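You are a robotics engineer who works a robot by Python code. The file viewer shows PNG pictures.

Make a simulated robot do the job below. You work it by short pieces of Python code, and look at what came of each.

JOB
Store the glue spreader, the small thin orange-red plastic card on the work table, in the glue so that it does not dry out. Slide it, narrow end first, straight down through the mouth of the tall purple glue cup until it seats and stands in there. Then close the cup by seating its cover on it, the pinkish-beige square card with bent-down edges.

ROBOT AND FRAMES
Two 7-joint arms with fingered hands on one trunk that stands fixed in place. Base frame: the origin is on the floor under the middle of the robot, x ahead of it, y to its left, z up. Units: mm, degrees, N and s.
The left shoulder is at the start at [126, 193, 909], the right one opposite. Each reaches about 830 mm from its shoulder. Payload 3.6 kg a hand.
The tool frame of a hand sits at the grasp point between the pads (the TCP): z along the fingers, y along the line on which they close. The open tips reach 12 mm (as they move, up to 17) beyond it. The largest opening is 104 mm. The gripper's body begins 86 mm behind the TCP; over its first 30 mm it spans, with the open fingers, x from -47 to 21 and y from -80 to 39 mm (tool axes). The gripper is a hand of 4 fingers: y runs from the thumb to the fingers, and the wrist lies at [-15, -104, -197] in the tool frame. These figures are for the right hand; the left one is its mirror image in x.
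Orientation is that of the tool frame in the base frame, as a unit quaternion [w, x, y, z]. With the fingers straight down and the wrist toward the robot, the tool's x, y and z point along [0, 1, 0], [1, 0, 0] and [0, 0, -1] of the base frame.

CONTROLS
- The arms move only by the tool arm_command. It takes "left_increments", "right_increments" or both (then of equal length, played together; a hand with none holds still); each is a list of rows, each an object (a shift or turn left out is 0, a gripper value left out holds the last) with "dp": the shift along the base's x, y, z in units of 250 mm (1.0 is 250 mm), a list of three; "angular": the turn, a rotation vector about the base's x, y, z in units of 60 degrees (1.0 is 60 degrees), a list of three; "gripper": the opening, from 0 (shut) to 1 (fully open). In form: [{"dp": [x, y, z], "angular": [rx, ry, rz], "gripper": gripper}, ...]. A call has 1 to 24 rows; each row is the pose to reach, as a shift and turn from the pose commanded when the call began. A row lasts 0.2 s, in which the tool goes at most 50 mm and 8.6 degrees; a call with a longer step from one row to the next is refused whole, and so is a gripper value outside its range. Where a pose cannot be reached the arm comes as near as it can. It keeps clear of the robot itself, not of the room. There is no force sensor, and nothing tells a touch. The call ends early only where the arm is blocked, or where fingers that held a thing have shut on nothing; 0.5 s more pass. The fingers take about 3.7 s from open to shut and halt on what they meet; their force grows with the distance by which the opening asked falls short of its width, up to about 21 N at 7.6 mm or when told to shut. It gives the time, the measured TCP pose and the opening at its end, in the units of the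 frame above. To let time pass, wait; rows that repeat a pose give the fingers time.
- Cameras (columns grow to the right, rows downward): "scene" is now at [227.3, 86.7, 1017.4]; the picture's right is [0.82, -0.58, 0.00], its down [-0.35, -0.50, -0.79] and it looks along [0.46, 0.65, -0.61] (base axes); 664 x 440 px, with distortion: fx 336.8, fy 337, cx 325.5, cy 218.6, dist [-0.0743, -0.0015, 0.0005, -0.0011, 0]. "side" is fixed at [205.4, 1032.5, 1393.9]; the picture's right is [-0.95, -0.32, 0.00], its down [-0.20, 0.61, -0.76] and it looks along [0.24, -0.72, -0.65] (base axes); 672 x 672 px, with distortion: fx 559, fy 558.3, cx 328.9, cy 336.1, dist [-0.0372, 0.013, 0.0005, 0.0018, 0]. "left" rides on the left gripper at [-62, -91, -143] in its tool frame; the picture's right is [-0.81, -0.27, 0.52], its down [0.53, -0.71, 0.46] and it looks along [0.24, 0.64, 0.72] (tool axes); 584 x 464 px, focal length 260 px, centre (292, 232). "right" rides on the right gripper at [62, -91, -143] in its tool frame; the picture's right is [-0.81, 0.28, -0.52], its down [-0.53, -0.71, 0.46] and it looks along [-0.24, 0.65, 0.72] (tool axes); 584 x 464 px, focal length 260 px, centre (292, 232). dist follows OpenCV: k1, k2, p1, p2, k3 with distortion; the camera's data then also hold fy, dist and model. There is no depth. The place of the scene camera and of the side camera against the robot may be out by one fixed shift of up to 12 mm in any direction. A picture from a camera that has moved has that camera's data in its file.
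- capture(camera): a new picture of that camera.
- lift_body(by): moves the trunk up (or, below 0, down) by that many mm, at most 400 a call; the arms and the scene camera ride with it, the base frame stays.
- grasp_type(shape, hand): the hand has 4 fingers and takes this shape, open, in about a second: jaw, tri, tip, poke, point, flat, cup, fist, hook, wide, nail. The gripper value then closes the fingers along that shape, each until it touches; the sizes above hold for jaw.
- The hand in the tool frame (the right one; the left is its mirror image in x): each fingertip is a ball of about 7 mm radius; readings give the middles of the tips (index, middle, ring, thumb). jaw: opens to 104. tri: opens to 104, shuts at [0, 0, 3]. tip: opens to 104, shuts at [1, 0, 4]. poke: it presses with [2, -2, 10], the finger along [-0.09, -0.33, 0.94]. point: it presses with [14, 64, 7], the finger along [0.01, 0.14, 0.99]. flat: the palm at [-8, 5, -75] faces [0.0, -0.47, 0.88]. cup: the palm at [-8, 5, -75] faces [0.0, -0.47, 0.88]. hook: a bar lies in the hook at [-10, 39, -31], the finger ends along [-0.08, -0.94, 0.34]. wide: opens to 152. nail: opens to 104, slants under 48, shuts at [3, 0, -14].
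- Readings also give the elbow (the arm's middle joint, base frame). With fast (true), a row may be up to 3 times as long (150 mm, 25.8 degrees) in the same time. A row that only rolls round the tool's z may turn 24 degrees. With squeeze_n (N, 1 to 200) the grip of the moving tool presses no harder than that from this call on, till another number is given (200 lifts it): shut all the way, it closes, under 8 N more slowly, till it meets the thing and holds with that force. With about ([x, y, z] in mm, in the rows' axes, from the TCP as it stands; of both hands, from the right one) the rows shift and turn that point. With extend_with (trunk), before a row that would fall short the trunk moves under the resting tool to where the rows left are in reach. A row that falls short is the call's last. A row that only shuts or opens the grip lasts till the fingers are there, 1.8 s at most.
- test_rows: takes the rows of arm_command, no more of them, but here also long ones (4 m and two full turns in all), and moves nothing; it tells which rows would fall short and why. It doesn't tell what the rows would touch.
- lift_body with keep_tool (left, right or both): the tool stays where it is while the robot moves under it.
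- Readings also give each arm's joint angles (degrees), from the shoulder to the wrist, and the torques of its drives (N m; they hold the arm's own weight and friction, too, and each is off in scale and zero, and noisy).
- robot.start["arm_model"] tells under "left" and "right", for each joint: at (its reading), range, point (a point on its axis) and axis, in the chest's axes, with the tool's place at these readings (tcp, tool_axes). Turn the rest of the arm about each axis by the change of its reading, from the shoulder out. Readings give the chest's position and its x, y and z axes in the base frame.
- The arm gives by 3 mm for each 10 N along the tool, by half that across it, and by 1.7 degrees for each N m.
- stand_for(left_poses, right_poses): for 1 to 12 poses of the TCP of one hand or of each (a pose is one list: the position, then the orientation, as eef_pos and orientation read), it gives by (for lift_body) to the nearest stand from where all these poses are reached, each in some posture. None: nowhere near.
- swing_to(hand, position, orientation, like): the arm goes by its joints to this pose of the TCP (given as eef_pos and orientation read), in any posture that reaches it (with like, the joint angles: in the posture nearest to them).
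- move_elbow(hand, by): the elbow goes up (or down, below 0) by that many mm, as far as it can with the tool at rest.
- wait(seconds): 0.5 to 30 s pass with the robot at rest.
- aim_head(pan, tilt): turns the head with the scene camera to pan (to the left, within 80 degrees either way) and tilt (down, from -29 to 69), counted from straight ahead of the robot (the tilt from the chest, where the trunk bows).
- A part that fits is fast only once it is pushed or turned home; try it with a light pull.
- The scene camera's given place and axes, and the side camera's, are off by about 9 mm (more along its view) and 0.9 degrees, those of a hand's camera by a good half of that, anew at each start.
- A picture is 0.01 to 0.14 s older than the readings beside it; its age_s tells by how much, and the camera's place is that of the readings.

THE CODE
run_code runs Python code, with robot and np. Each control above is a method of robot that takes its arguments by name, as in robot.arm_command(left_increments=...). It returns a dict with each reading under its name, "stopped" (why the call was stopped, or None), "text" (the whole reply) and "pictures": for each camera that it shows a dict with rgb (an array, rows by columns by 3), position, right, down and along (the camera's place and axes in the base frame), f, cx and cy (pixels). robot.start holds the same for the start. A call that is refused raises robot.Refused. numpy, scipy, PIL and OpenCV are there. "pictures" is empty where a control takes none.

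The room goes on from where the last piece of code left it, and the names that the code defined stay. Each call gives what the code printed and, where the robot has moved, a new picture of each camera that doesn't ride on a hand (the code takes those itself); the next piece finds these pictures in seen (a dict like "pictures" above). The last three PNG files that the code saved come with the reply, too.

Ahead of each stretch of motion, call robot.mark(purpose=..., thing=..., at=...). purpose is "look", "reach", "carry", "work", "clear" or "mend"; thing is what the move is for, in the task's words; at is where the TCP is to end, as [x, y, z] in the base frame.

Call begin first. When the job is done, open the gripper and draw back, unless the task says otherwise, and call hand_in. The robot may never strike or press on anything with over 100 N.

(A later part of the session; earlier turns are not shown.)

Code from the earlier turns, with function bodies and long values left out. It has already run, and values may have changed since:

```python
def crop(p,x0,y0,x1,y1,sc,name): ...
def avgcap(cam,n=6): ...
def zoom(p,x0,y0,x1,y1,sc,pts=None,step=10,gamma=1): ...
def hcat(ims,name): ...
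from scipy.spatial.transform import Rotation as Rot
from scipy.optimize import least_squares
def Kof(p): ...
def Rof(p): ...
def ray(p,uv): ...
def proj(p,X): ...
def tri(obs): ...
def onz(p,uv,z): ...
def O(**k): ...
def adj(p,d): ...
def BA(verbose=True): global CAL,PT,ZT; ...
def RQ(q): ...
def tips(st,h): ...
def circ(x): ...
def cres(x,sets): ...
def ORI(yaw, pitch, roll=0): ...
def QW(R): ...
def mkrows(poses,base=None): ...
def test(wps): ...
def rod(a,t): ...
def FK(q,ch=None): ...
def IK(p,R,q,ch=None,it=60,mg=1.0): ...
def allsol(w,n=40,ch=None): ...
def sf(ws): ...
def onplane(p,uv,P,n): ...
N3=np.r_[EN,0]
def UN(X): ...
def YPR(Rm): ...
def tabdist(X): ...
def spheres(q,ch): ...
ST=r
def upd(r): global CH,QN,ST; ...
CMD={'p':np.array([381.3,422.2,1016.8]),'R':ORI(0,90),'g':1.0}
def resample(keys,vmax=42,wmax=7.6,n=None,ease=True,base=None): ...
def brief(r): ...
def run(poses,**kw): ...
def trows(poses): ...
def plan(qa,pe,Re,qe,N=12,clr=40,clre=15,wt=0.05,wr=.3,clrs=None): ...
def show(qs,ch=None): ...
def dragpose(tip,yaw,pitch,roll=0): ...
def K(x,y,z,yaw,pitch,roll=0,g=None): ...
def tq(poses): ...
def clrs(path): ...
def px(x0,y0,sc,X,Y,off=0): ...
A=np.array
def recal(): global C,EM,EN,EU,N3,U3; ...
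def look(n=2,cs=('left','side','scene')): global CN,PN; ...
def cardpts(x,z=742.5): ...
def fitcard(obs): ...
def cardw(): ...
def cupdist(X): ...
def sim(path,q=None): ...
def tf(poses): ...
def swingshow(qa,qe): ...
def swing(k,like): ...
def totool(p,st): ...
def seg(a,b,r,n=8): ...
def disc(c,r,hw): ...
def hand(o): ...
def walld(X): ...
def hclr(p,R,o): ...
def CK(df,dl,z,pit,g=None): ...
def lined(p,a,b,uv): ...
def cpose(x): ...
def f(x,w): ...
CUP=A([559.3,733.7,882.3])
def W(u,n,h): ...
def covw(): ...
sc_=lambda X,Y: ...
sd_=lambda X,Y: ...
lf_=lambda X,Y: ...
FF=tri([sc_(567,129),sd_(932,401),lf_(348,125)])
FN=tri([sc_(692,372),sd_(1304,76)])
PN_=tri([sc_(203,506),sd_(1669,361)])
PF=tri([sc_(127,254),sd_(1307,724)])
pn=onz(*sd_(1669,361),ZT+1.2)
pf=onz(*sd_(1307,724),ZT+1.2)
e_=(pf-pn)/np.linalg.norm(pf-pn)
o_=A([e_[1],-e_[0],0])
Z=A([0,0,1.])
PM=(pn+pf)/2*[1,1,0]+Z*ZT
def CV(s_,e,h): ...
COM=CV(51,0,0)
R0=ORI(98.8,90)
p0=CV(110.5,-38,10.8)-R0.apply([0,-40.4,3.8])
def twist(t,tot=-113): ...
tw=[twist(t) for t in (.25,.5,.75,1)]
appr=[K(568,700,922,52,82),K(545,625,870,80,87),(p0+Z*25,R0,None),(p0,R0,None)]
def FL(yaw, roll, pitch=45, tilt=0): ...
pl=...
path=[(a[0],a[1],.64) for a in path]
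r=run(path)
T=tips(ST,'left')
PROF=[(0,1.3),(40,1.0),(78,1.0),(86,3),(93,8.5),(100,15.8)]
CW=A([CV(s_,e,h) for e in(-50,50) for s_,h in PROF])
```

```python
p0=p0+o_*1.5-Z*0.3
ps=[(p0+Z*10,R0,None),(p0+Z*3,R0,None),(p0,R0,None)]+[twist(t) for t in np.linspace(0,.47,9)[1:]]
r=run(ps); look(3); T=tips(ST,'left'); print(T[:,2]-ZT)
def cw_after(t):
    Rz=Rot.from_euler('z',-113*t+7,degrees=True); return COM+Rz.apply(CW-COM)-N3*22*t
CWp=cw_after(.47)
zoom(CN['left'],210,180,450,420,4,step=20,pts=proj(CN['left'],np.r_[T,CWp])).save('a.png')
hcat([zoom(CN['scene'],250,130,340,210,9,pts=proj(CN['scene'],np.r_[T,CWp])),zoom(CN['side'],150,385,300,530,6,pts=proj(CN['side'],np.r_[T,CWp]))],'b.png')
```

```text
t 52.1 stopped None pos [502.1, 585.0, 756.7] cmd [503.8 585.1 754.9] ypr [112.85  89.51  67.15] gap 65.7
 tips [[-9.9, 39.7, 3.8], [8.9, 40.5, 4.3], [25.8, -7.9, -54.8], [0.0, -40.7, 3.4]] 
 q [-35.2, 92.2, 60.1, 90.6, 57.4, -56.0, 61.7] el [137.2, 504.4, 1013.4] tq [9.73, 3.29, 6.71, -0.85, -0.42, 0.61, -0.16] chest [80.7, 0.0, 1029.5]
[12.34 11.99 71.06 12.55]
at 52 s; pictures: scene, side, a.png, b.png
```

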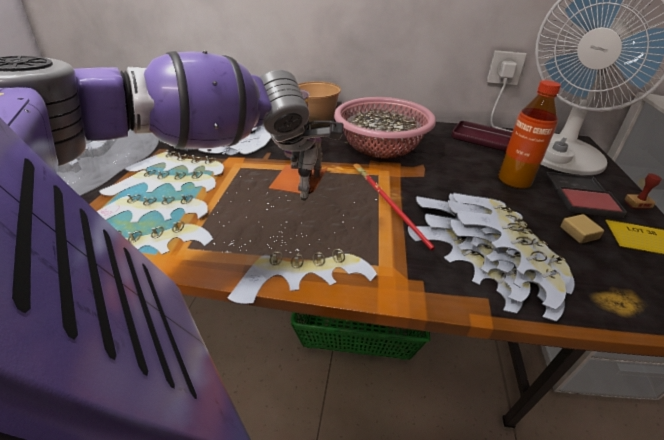

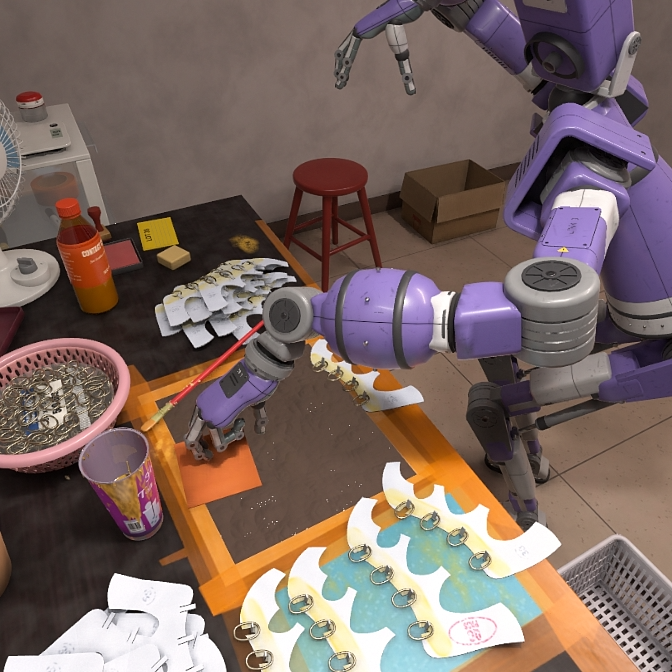

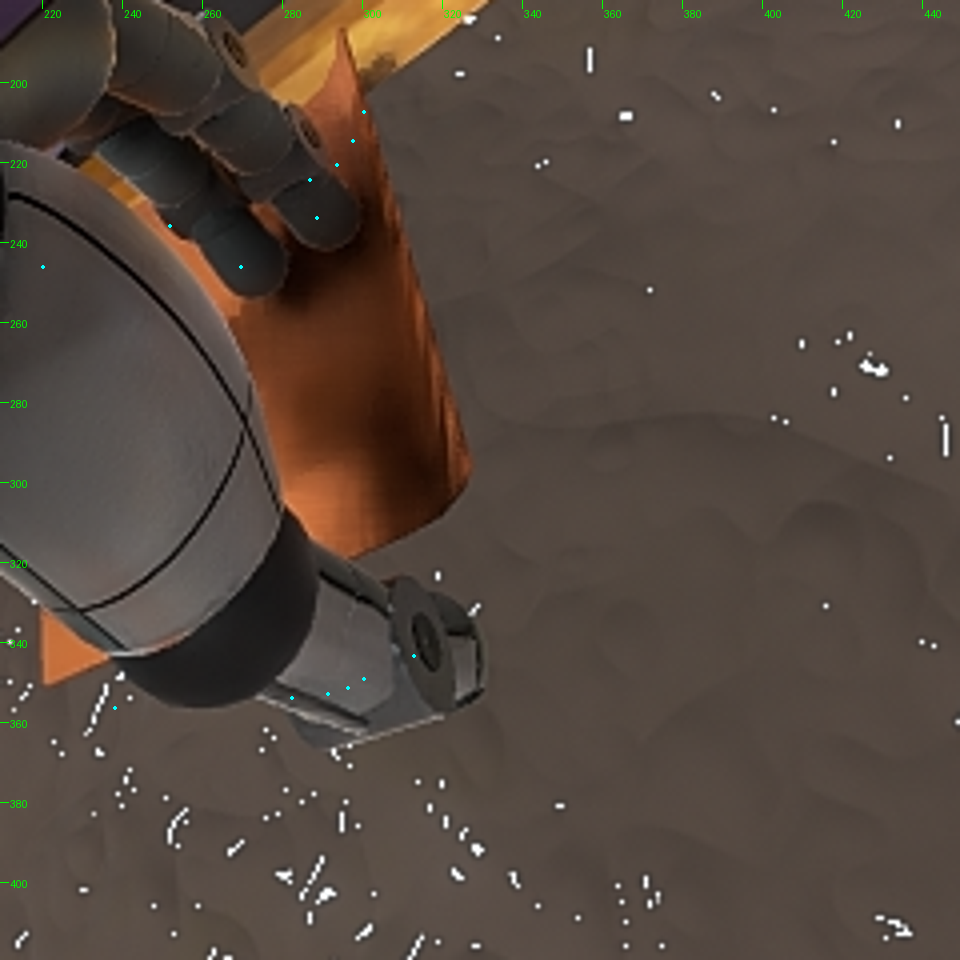

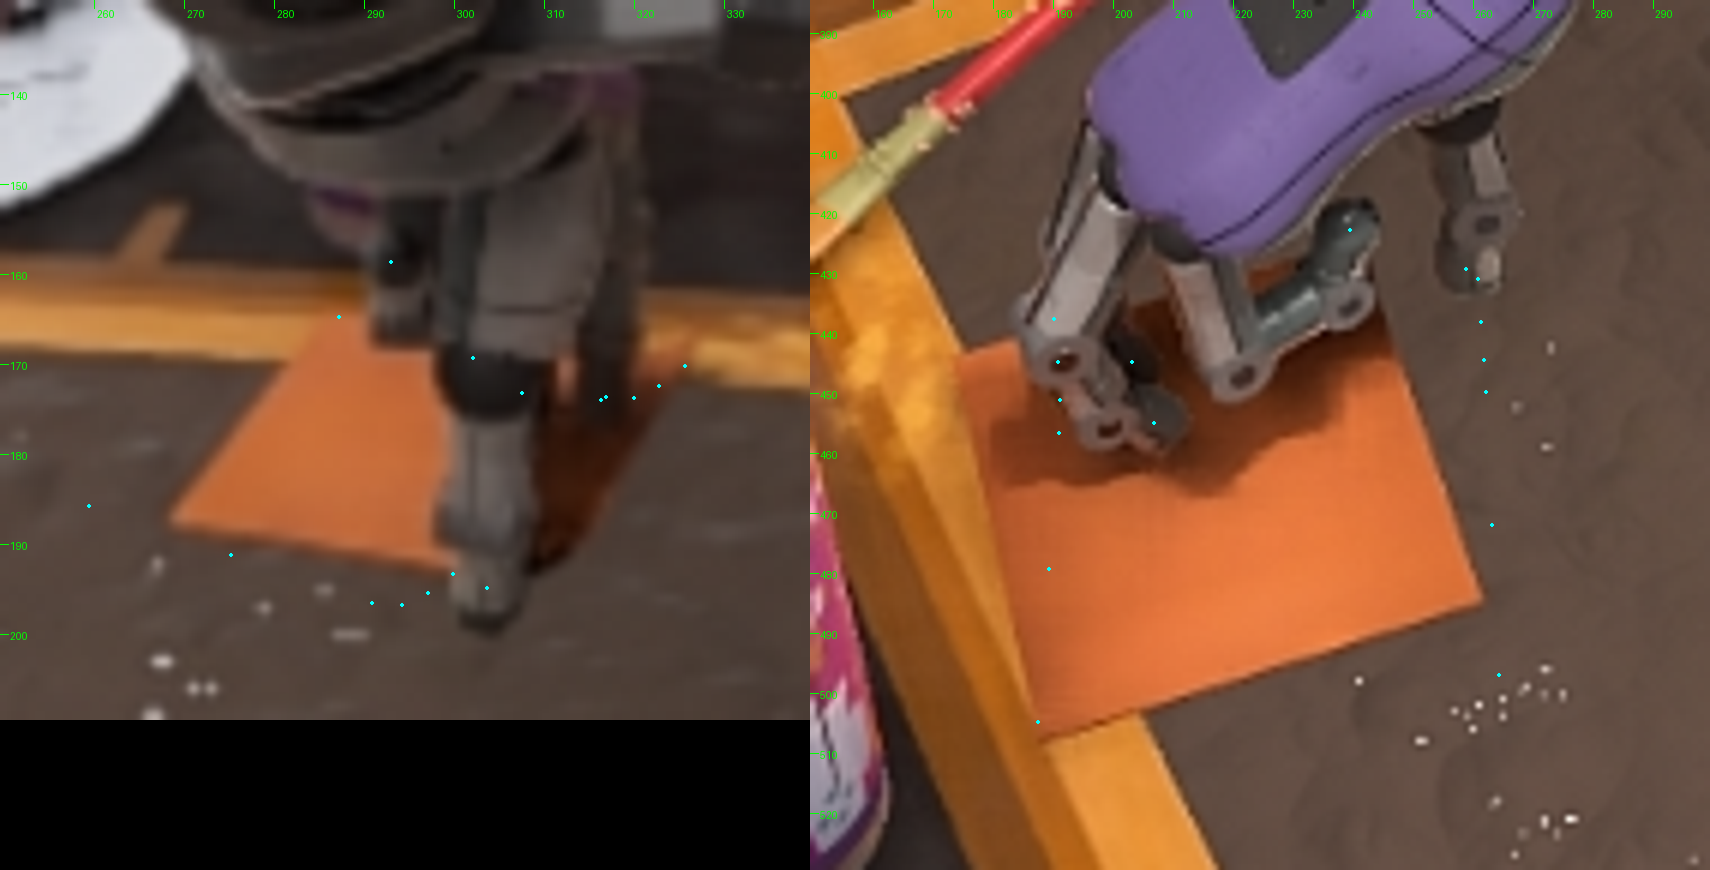

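```python
def cvw(x,pts):
    # x: centre xy, yaw of the edge direction ; pts (s,e,h)
    e=A([np.cos(np.radians(x[2])),np.sin(np.radians(x[2])),0]); o=A([e[1],-e[0],0]); pts=np.atleast_2d(pts)
    return A([x[0],x[1],ZT])+np.outer(pts[:,0]-51,o)+np.outer(pts[:,1],e)+np.outer(pts[:,2],Z)
COR=dict(PN=(0,-50,1.3),PF=(0,50,1.3),FN=(100,-50,15.5),FF=(100,50,15.5))
def fitcv(obs,x0):
    so=least_squares(lambda x:np.concatenate([proj(p,cvw(x,COR[n]))[0]-uv for p,n,uv in obs]),x0); print(so.x,so.fun); return so.x
XC=fitcv([(CN['side'],'PN',px(150,385,6,1484,601,810)),(CN['side'],'PF',px(150,385,6,1040,745,810)),(CN['side'],'FF',px(150,385,6,954,356,810)),(CN['scene'],'PN',px(250,130,9,168,523)),
          (CN['left'],'FF',px(210,180,4,342,26)),(CN['left'],'PN',px(210,180,4,43,686))],[515,620,45])
def pushsim(x,tipsseq,c=60,mu=.6):
    x=A([x[0],x[1],np.radians(x[2])]); Mi=A([1,1,1/c**2]); log=[]
    for T0,T1 in zip(tipsseq,tipsseq[1:]):
        e=A([np.cos(x[2]),np.sin(x[2])]);o=A([e[1],-e[0]]); cs=[]
        for j,(lim,sg) in enumerate([(86.5,1),(86.5,1),(106,-1)]):
            rr=T0[j]-x[:2]; s_=rr@o+51; gap=(lim-s_)*sg
            if abs(rr@e)<51 and gap>-6: cs.append((rr+o*sg*5,o*sg,e,gap,T1[j]-T0[j]))
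        dx=np.zeros(3); F=np.zeros((len(cs),2))
        for it in range(25):
            for k,(rr,n_,t_,gap,v) in enumerate(cs):
                for a_,d_ in enumerate((n_,t_)):
                    J=A([d_[0],d_[1],rr[0]*d_[1]-rr[1]*d_[0]]); res=v@d_-J@dx-(gap if a_==0 else 0); f=F[k,a_]+res/(J@(Mi*J))
                    f=max(f,0) if a_==0 else np.clip(f,-mu*F[k,0],mu*F[k,0]); dx+=Mi*J*(f-F[k,a_]); F[k,a_]=f
        x=x+dx; log.append([x[0],x[1],np.degrees(x[2]),(T1[0]-x[:2])@e,(T1[2]-x[:2])@o+51,(T1[2]-x[:2])@e])
    return A(log)
TT=A([[-9,40,4],[9,40.4,4.3],[0,-40.5,3.5]])
def tseq(poses,TT=TT): return [(a[0]+a[1].apply(TT))[:,:2] for a in poses]
sq=tseq([twist(t) for t in np.linspace(0,.47,60)])
for c in (35,50,65):
    for mu in (.1,.3,.6,1): print(c,mu,pushsim([*COM[:2],71.5],sq,c,mu)[-1])
e2=A([np.cos(np.radians(XC[2])),np.sin(np.radians(XC[2]))]);o2=A([e2[1],-e2[0]]); print([((x[:2]-XC[:2])@o2+51,(x[:2]-XC[:2])@e2) for x in T])
```

```text
[508.51 625.73  39.26] [-0.82 -0.6  -1.02 -1.44 -1.23 -0.87  0.36 -0.02 -0.78 -0.01 -1.04  1.35]
35 0.1 [502.83 626.4   33.94  18.49  93.68 -62.21]
35 0.3 [497.43 627.36  25.38  27.7  105.21 -51.21]
35 0.6 [497.3  627.29  25.38  27.85 105.21 -51.06]
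35 1 [497.22 627.26  25.38  27.93 105.21 -50.98]
50 0.1 [498.83 627.1   27.17  25.83 103.26 -53.44]
50 0.3 [497.31 627.3   25.38  27.84 105.21 -51.08]
50 0.6 [497.22 627.26  25.38  27.94 105.21 -50.98]
50 1 [497.12 627.21  25.38  28.04 105.22 -50.87]
65 0.1 [497.39 627.34  25.38  27.75 105.21 -51.16]
65 0.3 [497.33 627.31  25.38  27.81 105.21 -51.1 ]
65 0.6 [497.25 627.27  25.38  27.9  105.21 -51.01]
65 1 [497.13 627.22  25.38  28.03 105.22 -50.89]
[(np.float64(83.83691589588099), np.float64(9.836394879195392)), (np.float64(65.06232451286951), np.float64(8.524144931091936)), (np.float64(54.177505615447), np.float64(-41.607383504470505)), (np.float64(83.01787206395127), np.float64(-71.16739528744989))]
at 52 s; pictures: none, as the robot has not moved
```

```python
def TTg(g): y=7+52*g; return A([[-9,y,4],[9,y,4],[0,-y,3.5]])
ZP=p0[2]-1.0
i0=(CMD['p']+CMD['R'].apply(TTg(.64)[0]))
def mk(drift):
    ps=[]
    i1=cvw(XC,(83.5,14,0))[0]
    for t in np.linspace(0,1,6)[1:]:
        g=.64+(.40-.64)*t**1.5; R=ORI(45.7+(74-45.7)*min(1,t*1.25),90); p=i0+(i1-i0)*t-R.apply(TTg(g)[0]); p[2]=ZP; ps.append((p,R,g))
    for t in np.linspace(0,1,15)[1:]:
        th_=XC[2]+2+(-31-XC[2]-2)*t; yaw=74+(48-74)*t; al=np.radians(yaw-th_)
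        dy=(19.6+9*np.cos(al))/np.sin(al); g=min(.40,max(.072,(dy-14)/104)); R=ORI(yaw,90)
        mid=cvw([XC[0],XC[1],th_],(95.6,-12+drift*t,0))[0]-N3*10*t*t; p=mid-R.apply((TTg(g)[0]+TTg(g)[2])/2); p[2]=ZP; ps.append((p,R,g))
    return ps
def dense(ps):
    al=[(CMD['p'],CMD['R'],.64)]+ps; S=[(a[0]+a[1].apply(TTg(a[2])))[:,:2] for a in al]; return [a+(b-a)*t for a,b in zip(S,S[1:]) for t in np.linspace(0,1,5)[:-1]]+[S[-1]]
for dr in (0,-8):
    ps=mk(dr)
    for c,mu in [(35,.1),(50,.3),(60,1)]: print(dr,c,mu,pushsim(XC,dense(ps),c,mu)[[19,35,50,-1]].round(0).tolist())
for a in ps: print(a[0].round(1),round(a[2],3))
print(tf(ps))
```

```text
0 35 0.1 [[509.0, 626.0, 39.0, 14.0, 108.0, -37.0], [508.0, 626.0, 21.0, 2.0, 105.0, -30.0], [508.0, 624.0, 2.0, -4.0, 105.0, -27.0], [505.0, 618.0, -30.0, -10.0, 105.0, -24.0]]
0 50 0.3 [[509.0, 626.0, 39.0, 14.0, 108.0, -37.0], [508.0, 626.0, 21.0, 2.0, 105.0, -30.0], [508.0, 624.0, 2.0, -3.0, 105.0, -27.0], [504.0, 618.0, -30.0, -10.0, 105.0, -23.0]]
0 60 1 [[509.0, 626.0, 39.0, 14.0, 108.0, -37.0], [509.0, 626.0, 21.0, 2.0, 105.0, -30.0], [508.0, 624.0, 2.0, -4.0, 105.0, -27.0], [505.0, 618.0, -30.0, -10.0, 105.0, -24.0]]
-8 35 0.1 [[509.0, 626.0, 39.0, 14.0, 108.0, -37.0], [508.0, 626.0, 21.0, -0.0, 105.0, -32.0], [507.0, 624.0, 2.0, -7.0, 105.0, -30.0], [501.0, 620.0, -30.0, -14.0, 105.0, -28.0]]
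-8 50 0.3 [[509.0, 626.0, 39.0, 14.0, 108.0, -37.0], [508.0, 626.0, 21.0, -0.0, 105.0, -32.0], [507.0, 624.0, 2.0, -7.0, 105.0, -30.0], [501.0, 620.0, -30.0, -14.0, 105.0, -28.0]]
-8 60 1 [[509.0, 626.0, 39.0, 14.0, 108.0, -37.0], [508.0, 626.0, 21.0, -0.0, 105.0, -32.0], [507.0, 625.0, 2.0, -7.0, 105.0, -30.0], [501.0, 621.0, -30.0, -14.0, 105.0, -27.0]]
[507.8 582.2 753.9] 0.619
[512.6 580.7 753.9] 0.579
[517.5 580.5 753.9] 0.528
[522.3 581.4 753.9] 0.468
[523.6 585.2 753.9] 0.4
[520.3 583.6 753.9] 0.305
[515.8 582.1 753.9] 0.268
[511.  580.9 753.9] 0.237
[506.1 580.2 753.9] 0.211
[501.1 579.8 753.9] 0.189
[496.  579.8 753.9] 0.169
[490.9 580.3 753.9] 0.152
[485.7 581.1 753.9] 0.136
[480.7 582.4 753.9] 0.123
[475.8 584.  753.9] 0.111
[471.  585.9 753.9] 0.1
[466.4 588.2 753.9] 0.091
[462.1 590.8 753.9] 0.082
[458.  593.7 753.9] 0.074
every row is in reach
at 52 s; pictures: scene, side
```

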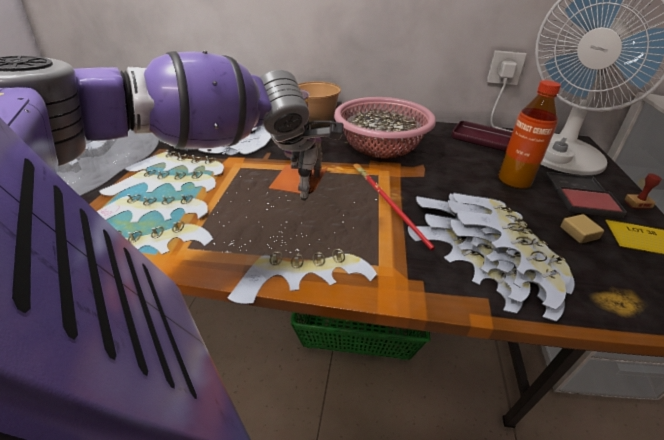

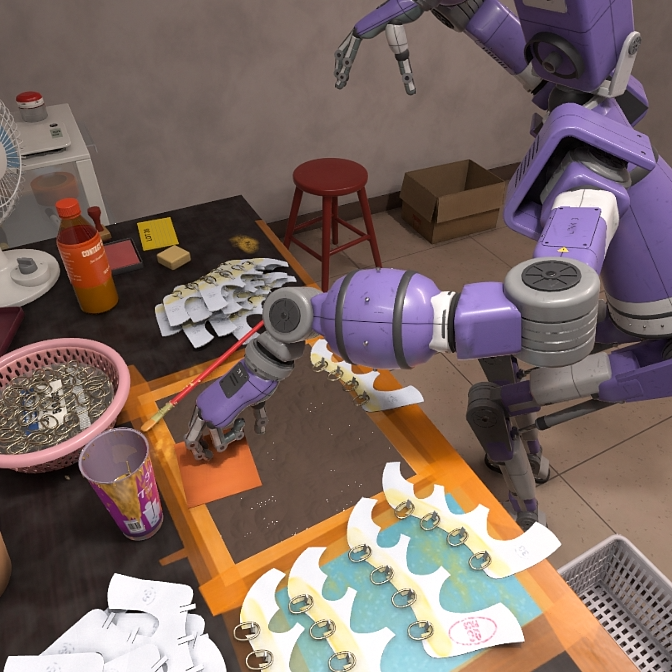

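```python
gs=[.61,.575,.525,.465,.4,.335,.285,.245,.21,.21,.175,.175,.142,.142,.11,.11,.11,.078,.078]
ps=mk(-5); ps=[(a[0],a[1],g) for a,g in zip(ps,gs)]
robot.mark(purpose='mend',thing='cover',at=list(map(float,ps[-1][0].round())))
r=run(ps,squeeze_n=10); look(3); T=tips(ST,'left'); print(T[:,2]-ZT)
CL=A([(s_,e,h) for e in(-50,50) for s_,h in PROF]); CWp=cvw([503,619,-30],CL)
zoom(CN['left'],210,180,450,420,4,step=20,pts=proj(CN['left'],np.r_[T,CWp])).save('a.png')
hcat([zoom(CN['scene'],255,130,345,210,9,pts=proj(CN['scene'],np.r_[T,CWp])),zoom(CN['side'],150,385,300,530,6,pts=proj(CN['side'],np.r_[T,CWp]))],'b.png')
```

```text
t 56.3 stopped None pos [459.5, 592.4, 754.9] cmd [460.6 592.2 753.9] ypr [83.12 89.53 34.95] gap 10.5
 tips [[-8.0, 11.1, 2.8], [9.0, 11.4, 2.8], [25.0, -6.1, -62.6], [-1.0, -8.7, 2.4]] 
 q [-35.3, 83.7, 62.4, 97.9, 53.5, -59.2, 62.4] el [90.9, 505.3, 1002.5] tq [6.73, 3.31, 7.07, -0.58, -0.34, 0.54, -0.15] chest [80.7, -0.3, 1028.5]
[11.52 11.61 76.96 11.82]
at 56 s; pictures: scene, side, a.png, b.png
```

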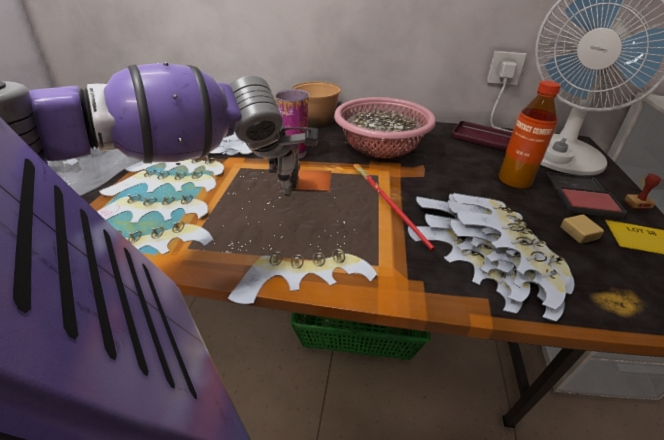

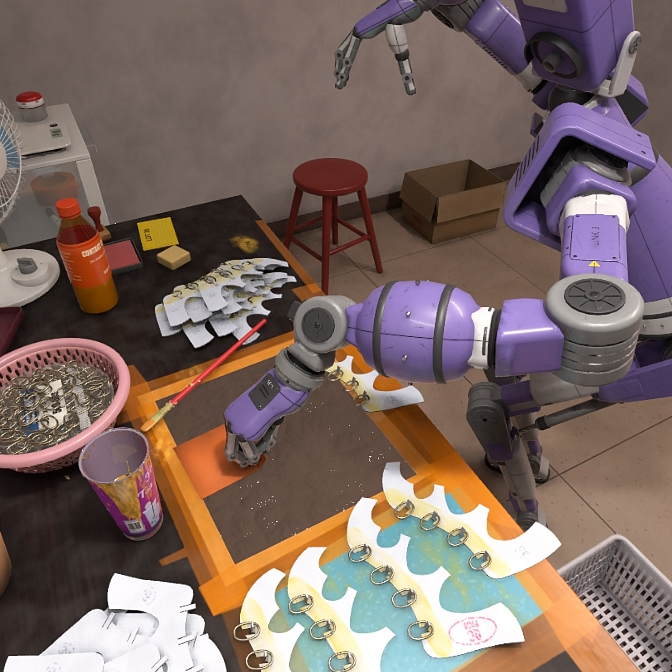

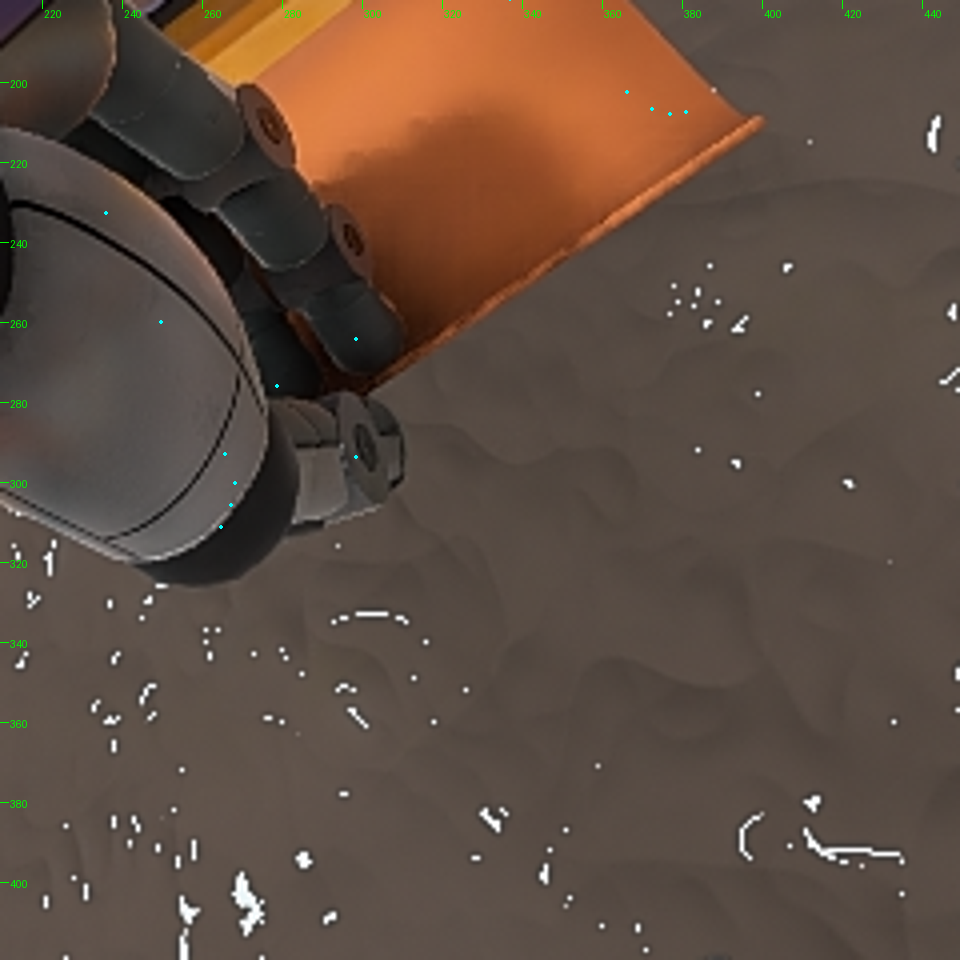

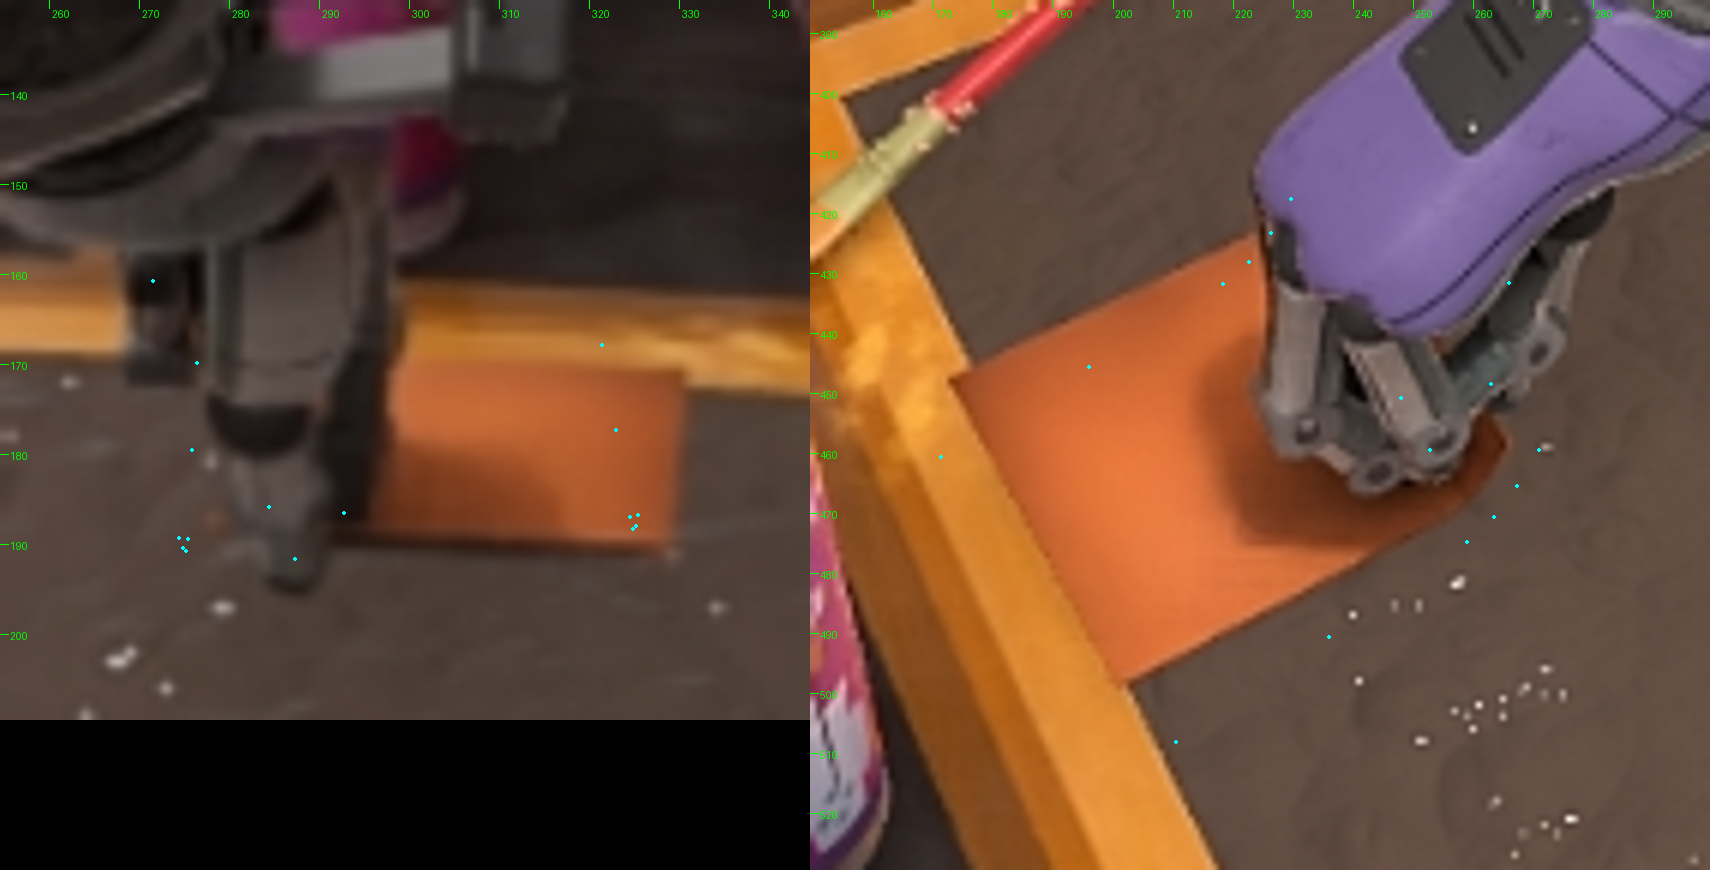

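```python
XC=fitcv([(CN['side'],'PN',px(150,385,6,1123,686,810)),(CN['side'],'PF',px(150,385,6,948,378,810)),(CN['side'],'FN',px(150,385,6,1509,445,810)),(CN['scene'],'PF',px(255,130,9,687,371)),
          (CN['left'],'FF',px(210,180,4,765,119))],[505,610,-36])
def LOC(x):
    e2=A([np.cos(np.radians(XC[2])),np.sin(np.radians(XC[2]))]);o2=A([e2[1],-e2[0]]); return A([(x[:2]-XC[:2])@o2+51,(x[:2]-XC[:2])@e2,x[2]-ZT])
print([LOC(x) for x in T]); psi=XC[2]+90
th0=CMD['p']+CMD['R'].apply([0,-10,3]); th1=cvw(XC,(107,-33,10.5))[0]
ps=[]
for t in [.1,.27,.45,.63,.8,.93,1]:
    R=ORI(48+(psi-48)*min(1,t*1.5),90-40*t); ps.append((th0+(th1-th0)*min(1,t*2+.3)-R.apply([0,-13,3.2]),R,.118))
print(tf(ps)); qs,e=sim(ps); HS=A([[0,-13,3,8],[0,-19,-17,8],[0,-31,-46,13],[0,-40,-75,24],[-62,-91,-143,25],[15,-60,-138,40],[15,-104,-197,50]],float); show(qs[-2:])
r=run(ps); look(3); T=tips(ST,'left'); print([LOC(x) for x in T]); CWp=cvw(XC,CL)
zoom(CN['left'],250,200,450,340,7,step=20,pts=proj(CN['left'],np.r_[T,CWp]),gamma=.75).save('a.png')
zoom(CN['side'],165,390,325,510,8,pts=proj(CN['side'],np.r_[T,CWp]),gamma=.75).save('b.png')
```

```text
[512.08 608.84 -37.54] [-0.78 -0.02 -0.97  0.58  0.4  -1.12 -0.33 -0.77  0.16  0.71]
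[array([ 85.59, -22.87,  11.52]), array([ 84.01, -39.8 ,  11.61]), array([100.73, -56.79,  76.96]), array([104.81, -31.33,  11.82])]
every row is in reach
[-40.  81.  47. 115.  -9. -68. 113.] [457. 591. 762.] [52. 53.  0.] el [ 74. 504. 991.] wr [322. 440. 856.] clr 3.0 84.0
[-41.  82.  45. 115. -13. -70. 116.] [457. 591. 762.] [52. 50. -0.] el [ 78. 504. 991.] wr [319. 436. 846.] clr 3.0 77.0
t 58.2 stopped None pos [455.8, 591.3, 762.0] cmd [456.6 590.8 761.9] ypr [52.87 49.96  0.36] gap 12.9
 tips [[-8.2, 13.5, 3.6], [8.8, 11.7, 4.4], [26.2, -7.2, -54.7], [0.1, -14.3, 3.1]] 
 q [-38.3, 81.4, 42.9, 115.4, -12.7, -70.6, 115.2] el [73.1, 502.7, 988.8] tq [5.16, 2.58, 5.91, 0.04, -0.74, 0.0, -0.3] chest [80.7, -0.2, 1028.5]
[array([ 86.53, -25.74,  27.28]), array([ 87.44, -42.74,  25.58]), array([139.97, -59.88,  58.74]), array([108.16, -34.05,   9.81])]
at 58 s; pictures: scene, side, a.png, b.png
```

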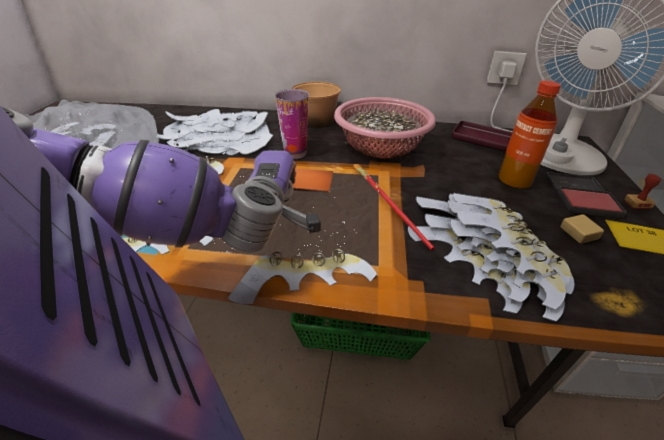

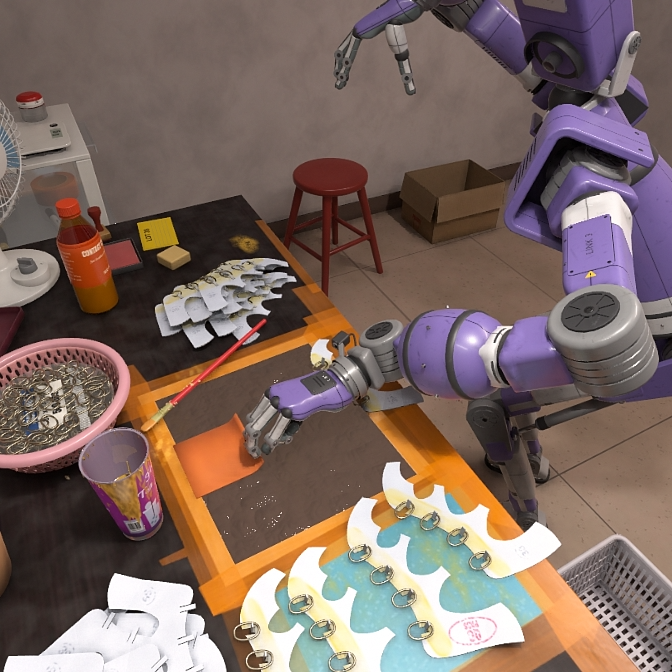

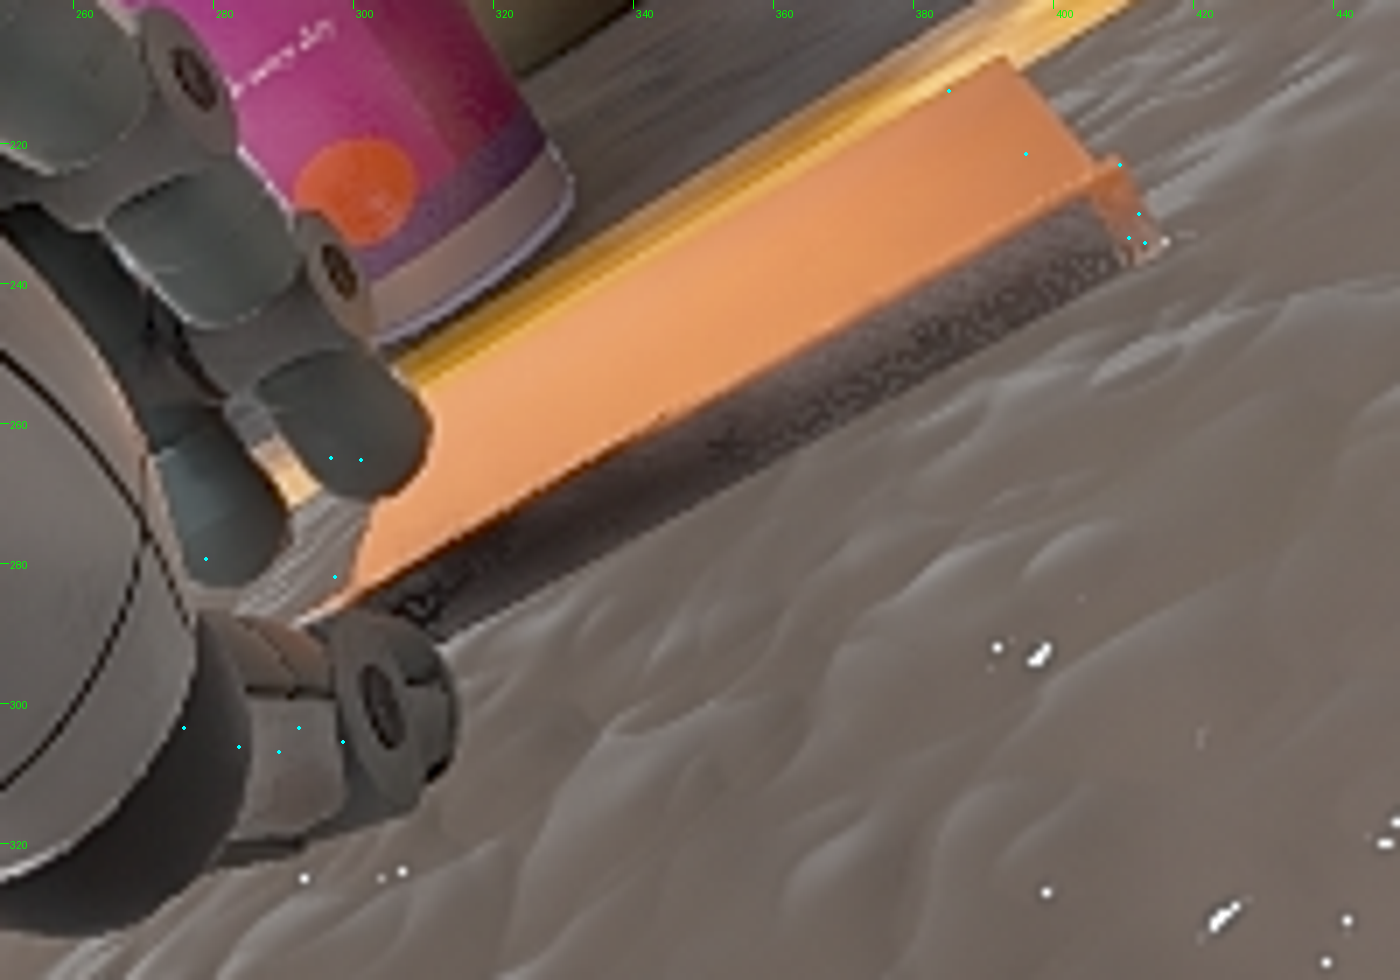

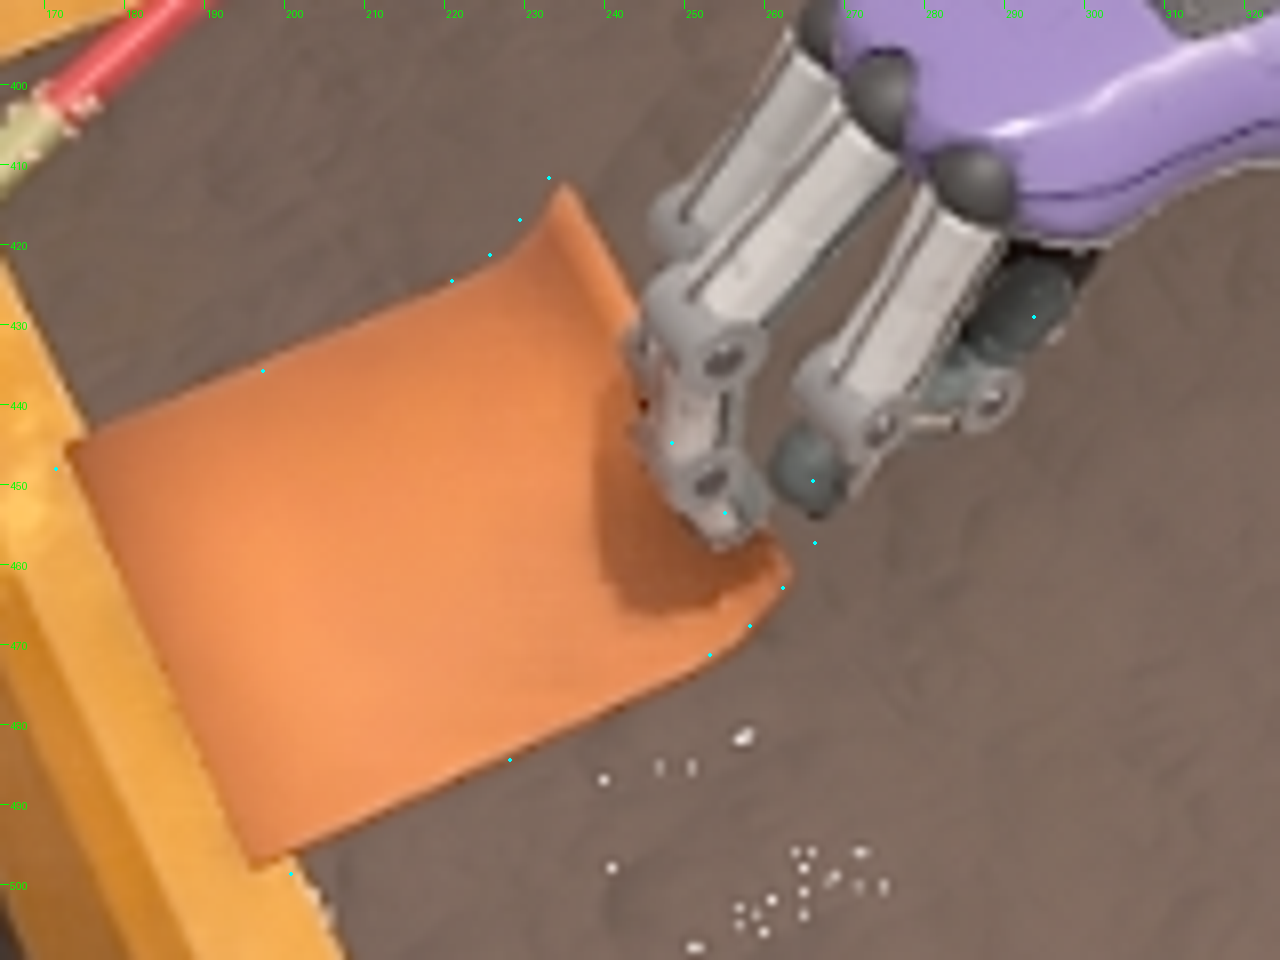

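```python
XC=fitcv([(CN['side'],'PN',px(165,390,8,252,871)),(CN['side'],'PF',px(165,390,8,63,445)),(CN['side'],'FN',px(165,390,8,794,571)),(CN['side'],'FF',px(165,390,8,566,180))],XC)
print([LOC(x) for x in T])
print(LOC(tri([(CN['side'],px(165,390,8,566,180)),(CN['left'],px(250,200,7,1117,152))])[0]),LOC(tri([(CN['side'],px(165,390,8,63,445)),(CN['left'],px(250,200,7,1003,54))])[0]))
e3=A([np.cos(np.radians(XC[2])),np.sin(np.radians(XC[2])),0]);o3=A([e3[1],-e3[0],0])
print([LOC(onplane(CN['left'],px(250,200,7,*xy),cvw(XC,(100,0,0))[0],o3)) for xy in [(1117,152),(700,400),(310,622)]])
print([LOC(onplane(CN['side'],px(165,390,8,*xy),cvw(XC,(100,-50,0))[0],e3)) for xy in [(794,571),(770,610),(740,648),(700,668)]])
print([LOC(onplane(CN['side'],px(165,390,8,*xy),cvw(XC,(100,50,0))[0],e3)) for xy in [(566,180),(540,220),(510,258),(460,281)]])
zoom(CN['side'],235,430,285,480,20,gamma=.7).save('a.png')
```

```text
[513.53 609.46 -41.86] [-0.11 -0.34 -0.39  0.09  0.27 -0.18  0.23  0.49]
[array([ 89.8 , -23.66,  27.28]), array([ 91.98, -40.55,  25.58]), array([145.66, -53.68,  58.74]), array([111.99, -30.33,   9.81])]
[99.74 51.95 16.72] [ 0.37 52.27  1.27]
[array([100.  ,  53.06,  17.83]), array([100.  ,  12.55,  17.03]), array([100.  , -31.55,  17.03])]
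[array([ 99.58, -50.  ,  15.37]), array([ 94.42, -50.  ,   7.83]), array([ 88.17, -50.  ,   1.23]), array([ 80.63, -50.  ,   0.71])]
[array([99.78, 50.  , 16.71]), array([93.65, 50.  ,  9.01]), array([86.81, 50.  ,  2.22]), array([76.78, 50.  ,  1.55])]
at 58 s; pictures: a.png
```

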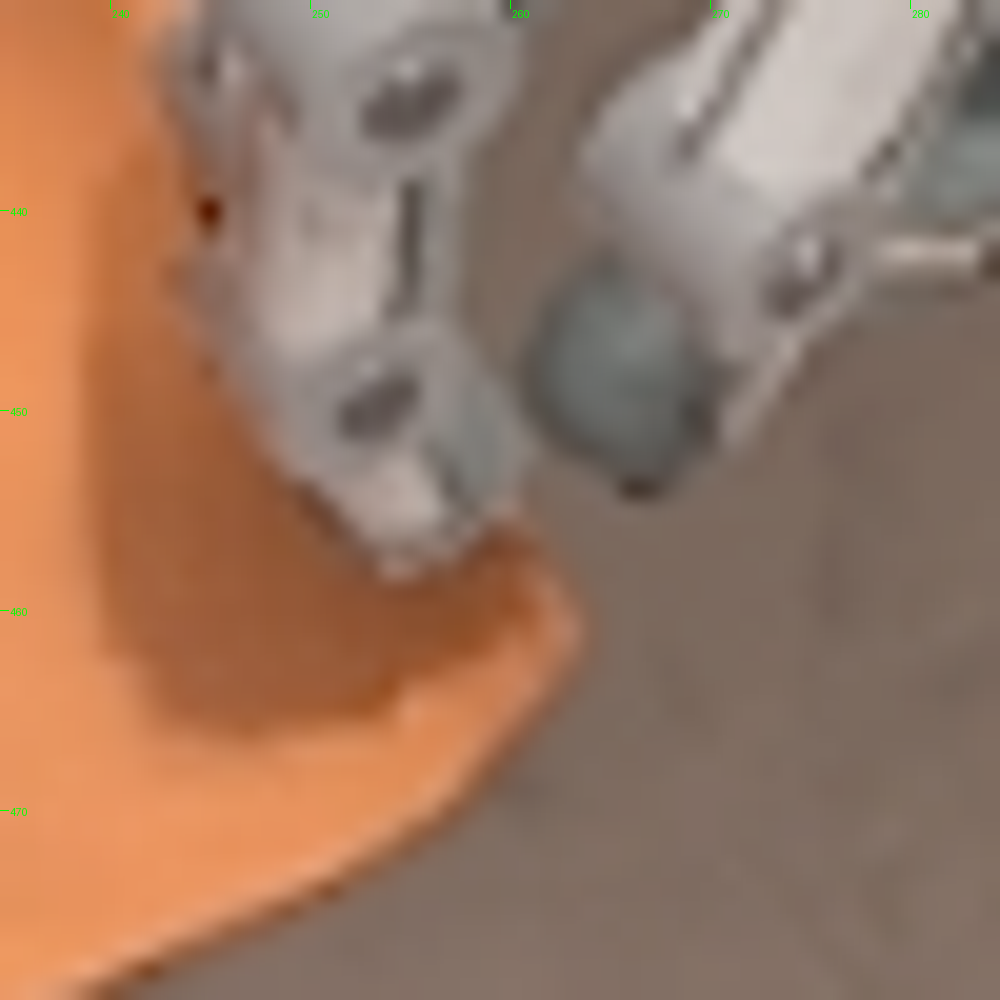

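```python
psi=XC[2]+90; RB=ORI(psi,46)
def TH(s_,h,R,g,e=-32.5): return (cvw(XC,(s_,e,h))[0]-R.apply([0,-7.6-52*g,3.2]),R,g)
ps=[TH(110.5,9.5,ORI(psi+2,48),.085,-31.5),TH(108,8.5,RB,.05),TH(105.5,8.0,RB,.05),TH(103.5,7.9,RB,.05),TH(102.3,7.9,RB,.05)]
robot.mark(purpose='mend',thing='cover',at=list(map(float,ps[-1][0].round())))
r=run(ps); look(3); T=tips(ST,'left'); print([LOC(x) for x in T]); CWp=cvw(XC,CL)
zoom(CN['left'],250,200,450,340,7,step=20,pts=proj(CN['left'],np.r_[T,CWp]),gamma=.75).save('a.png')
zoom(CN['side'],165,400,295,505,10,pts=proj(CN['side'],np.r_[T,CWp]),gamma=.75).save('b.png')
```

```text
t 59.6 stopped None pos [458.1, 596.8, 758.3] cmd [458.5 596.8 757.9] ypr [48.36 45.78  0.24] gap 3.4
 tips [[-8.7, 9.2, 4.0], [9.3, 9.2, 3.4], [25.0, -7.8, -56.4], [-0.8, -9.9, 3.3]] 
 q [-43.4, 81.1, 43.7, 113.0, -22.2, -67.0, 121.9] el [74.2, 503.5, 991.8] tq [5.04, 1.44, 5.8, -0.42, -0.58, -0.06, -0.22] chest [80.9, -0.5, 1028.4]
[array([ 88.03, -24.13,  21.21]), array([ 88.46, -42.13,  21.69]), array([142.37, -57.69,  52.74]), array([102.21, -32.06,   8.42])]
at 60 s; pictures: scene, side, a.png, b.png
```

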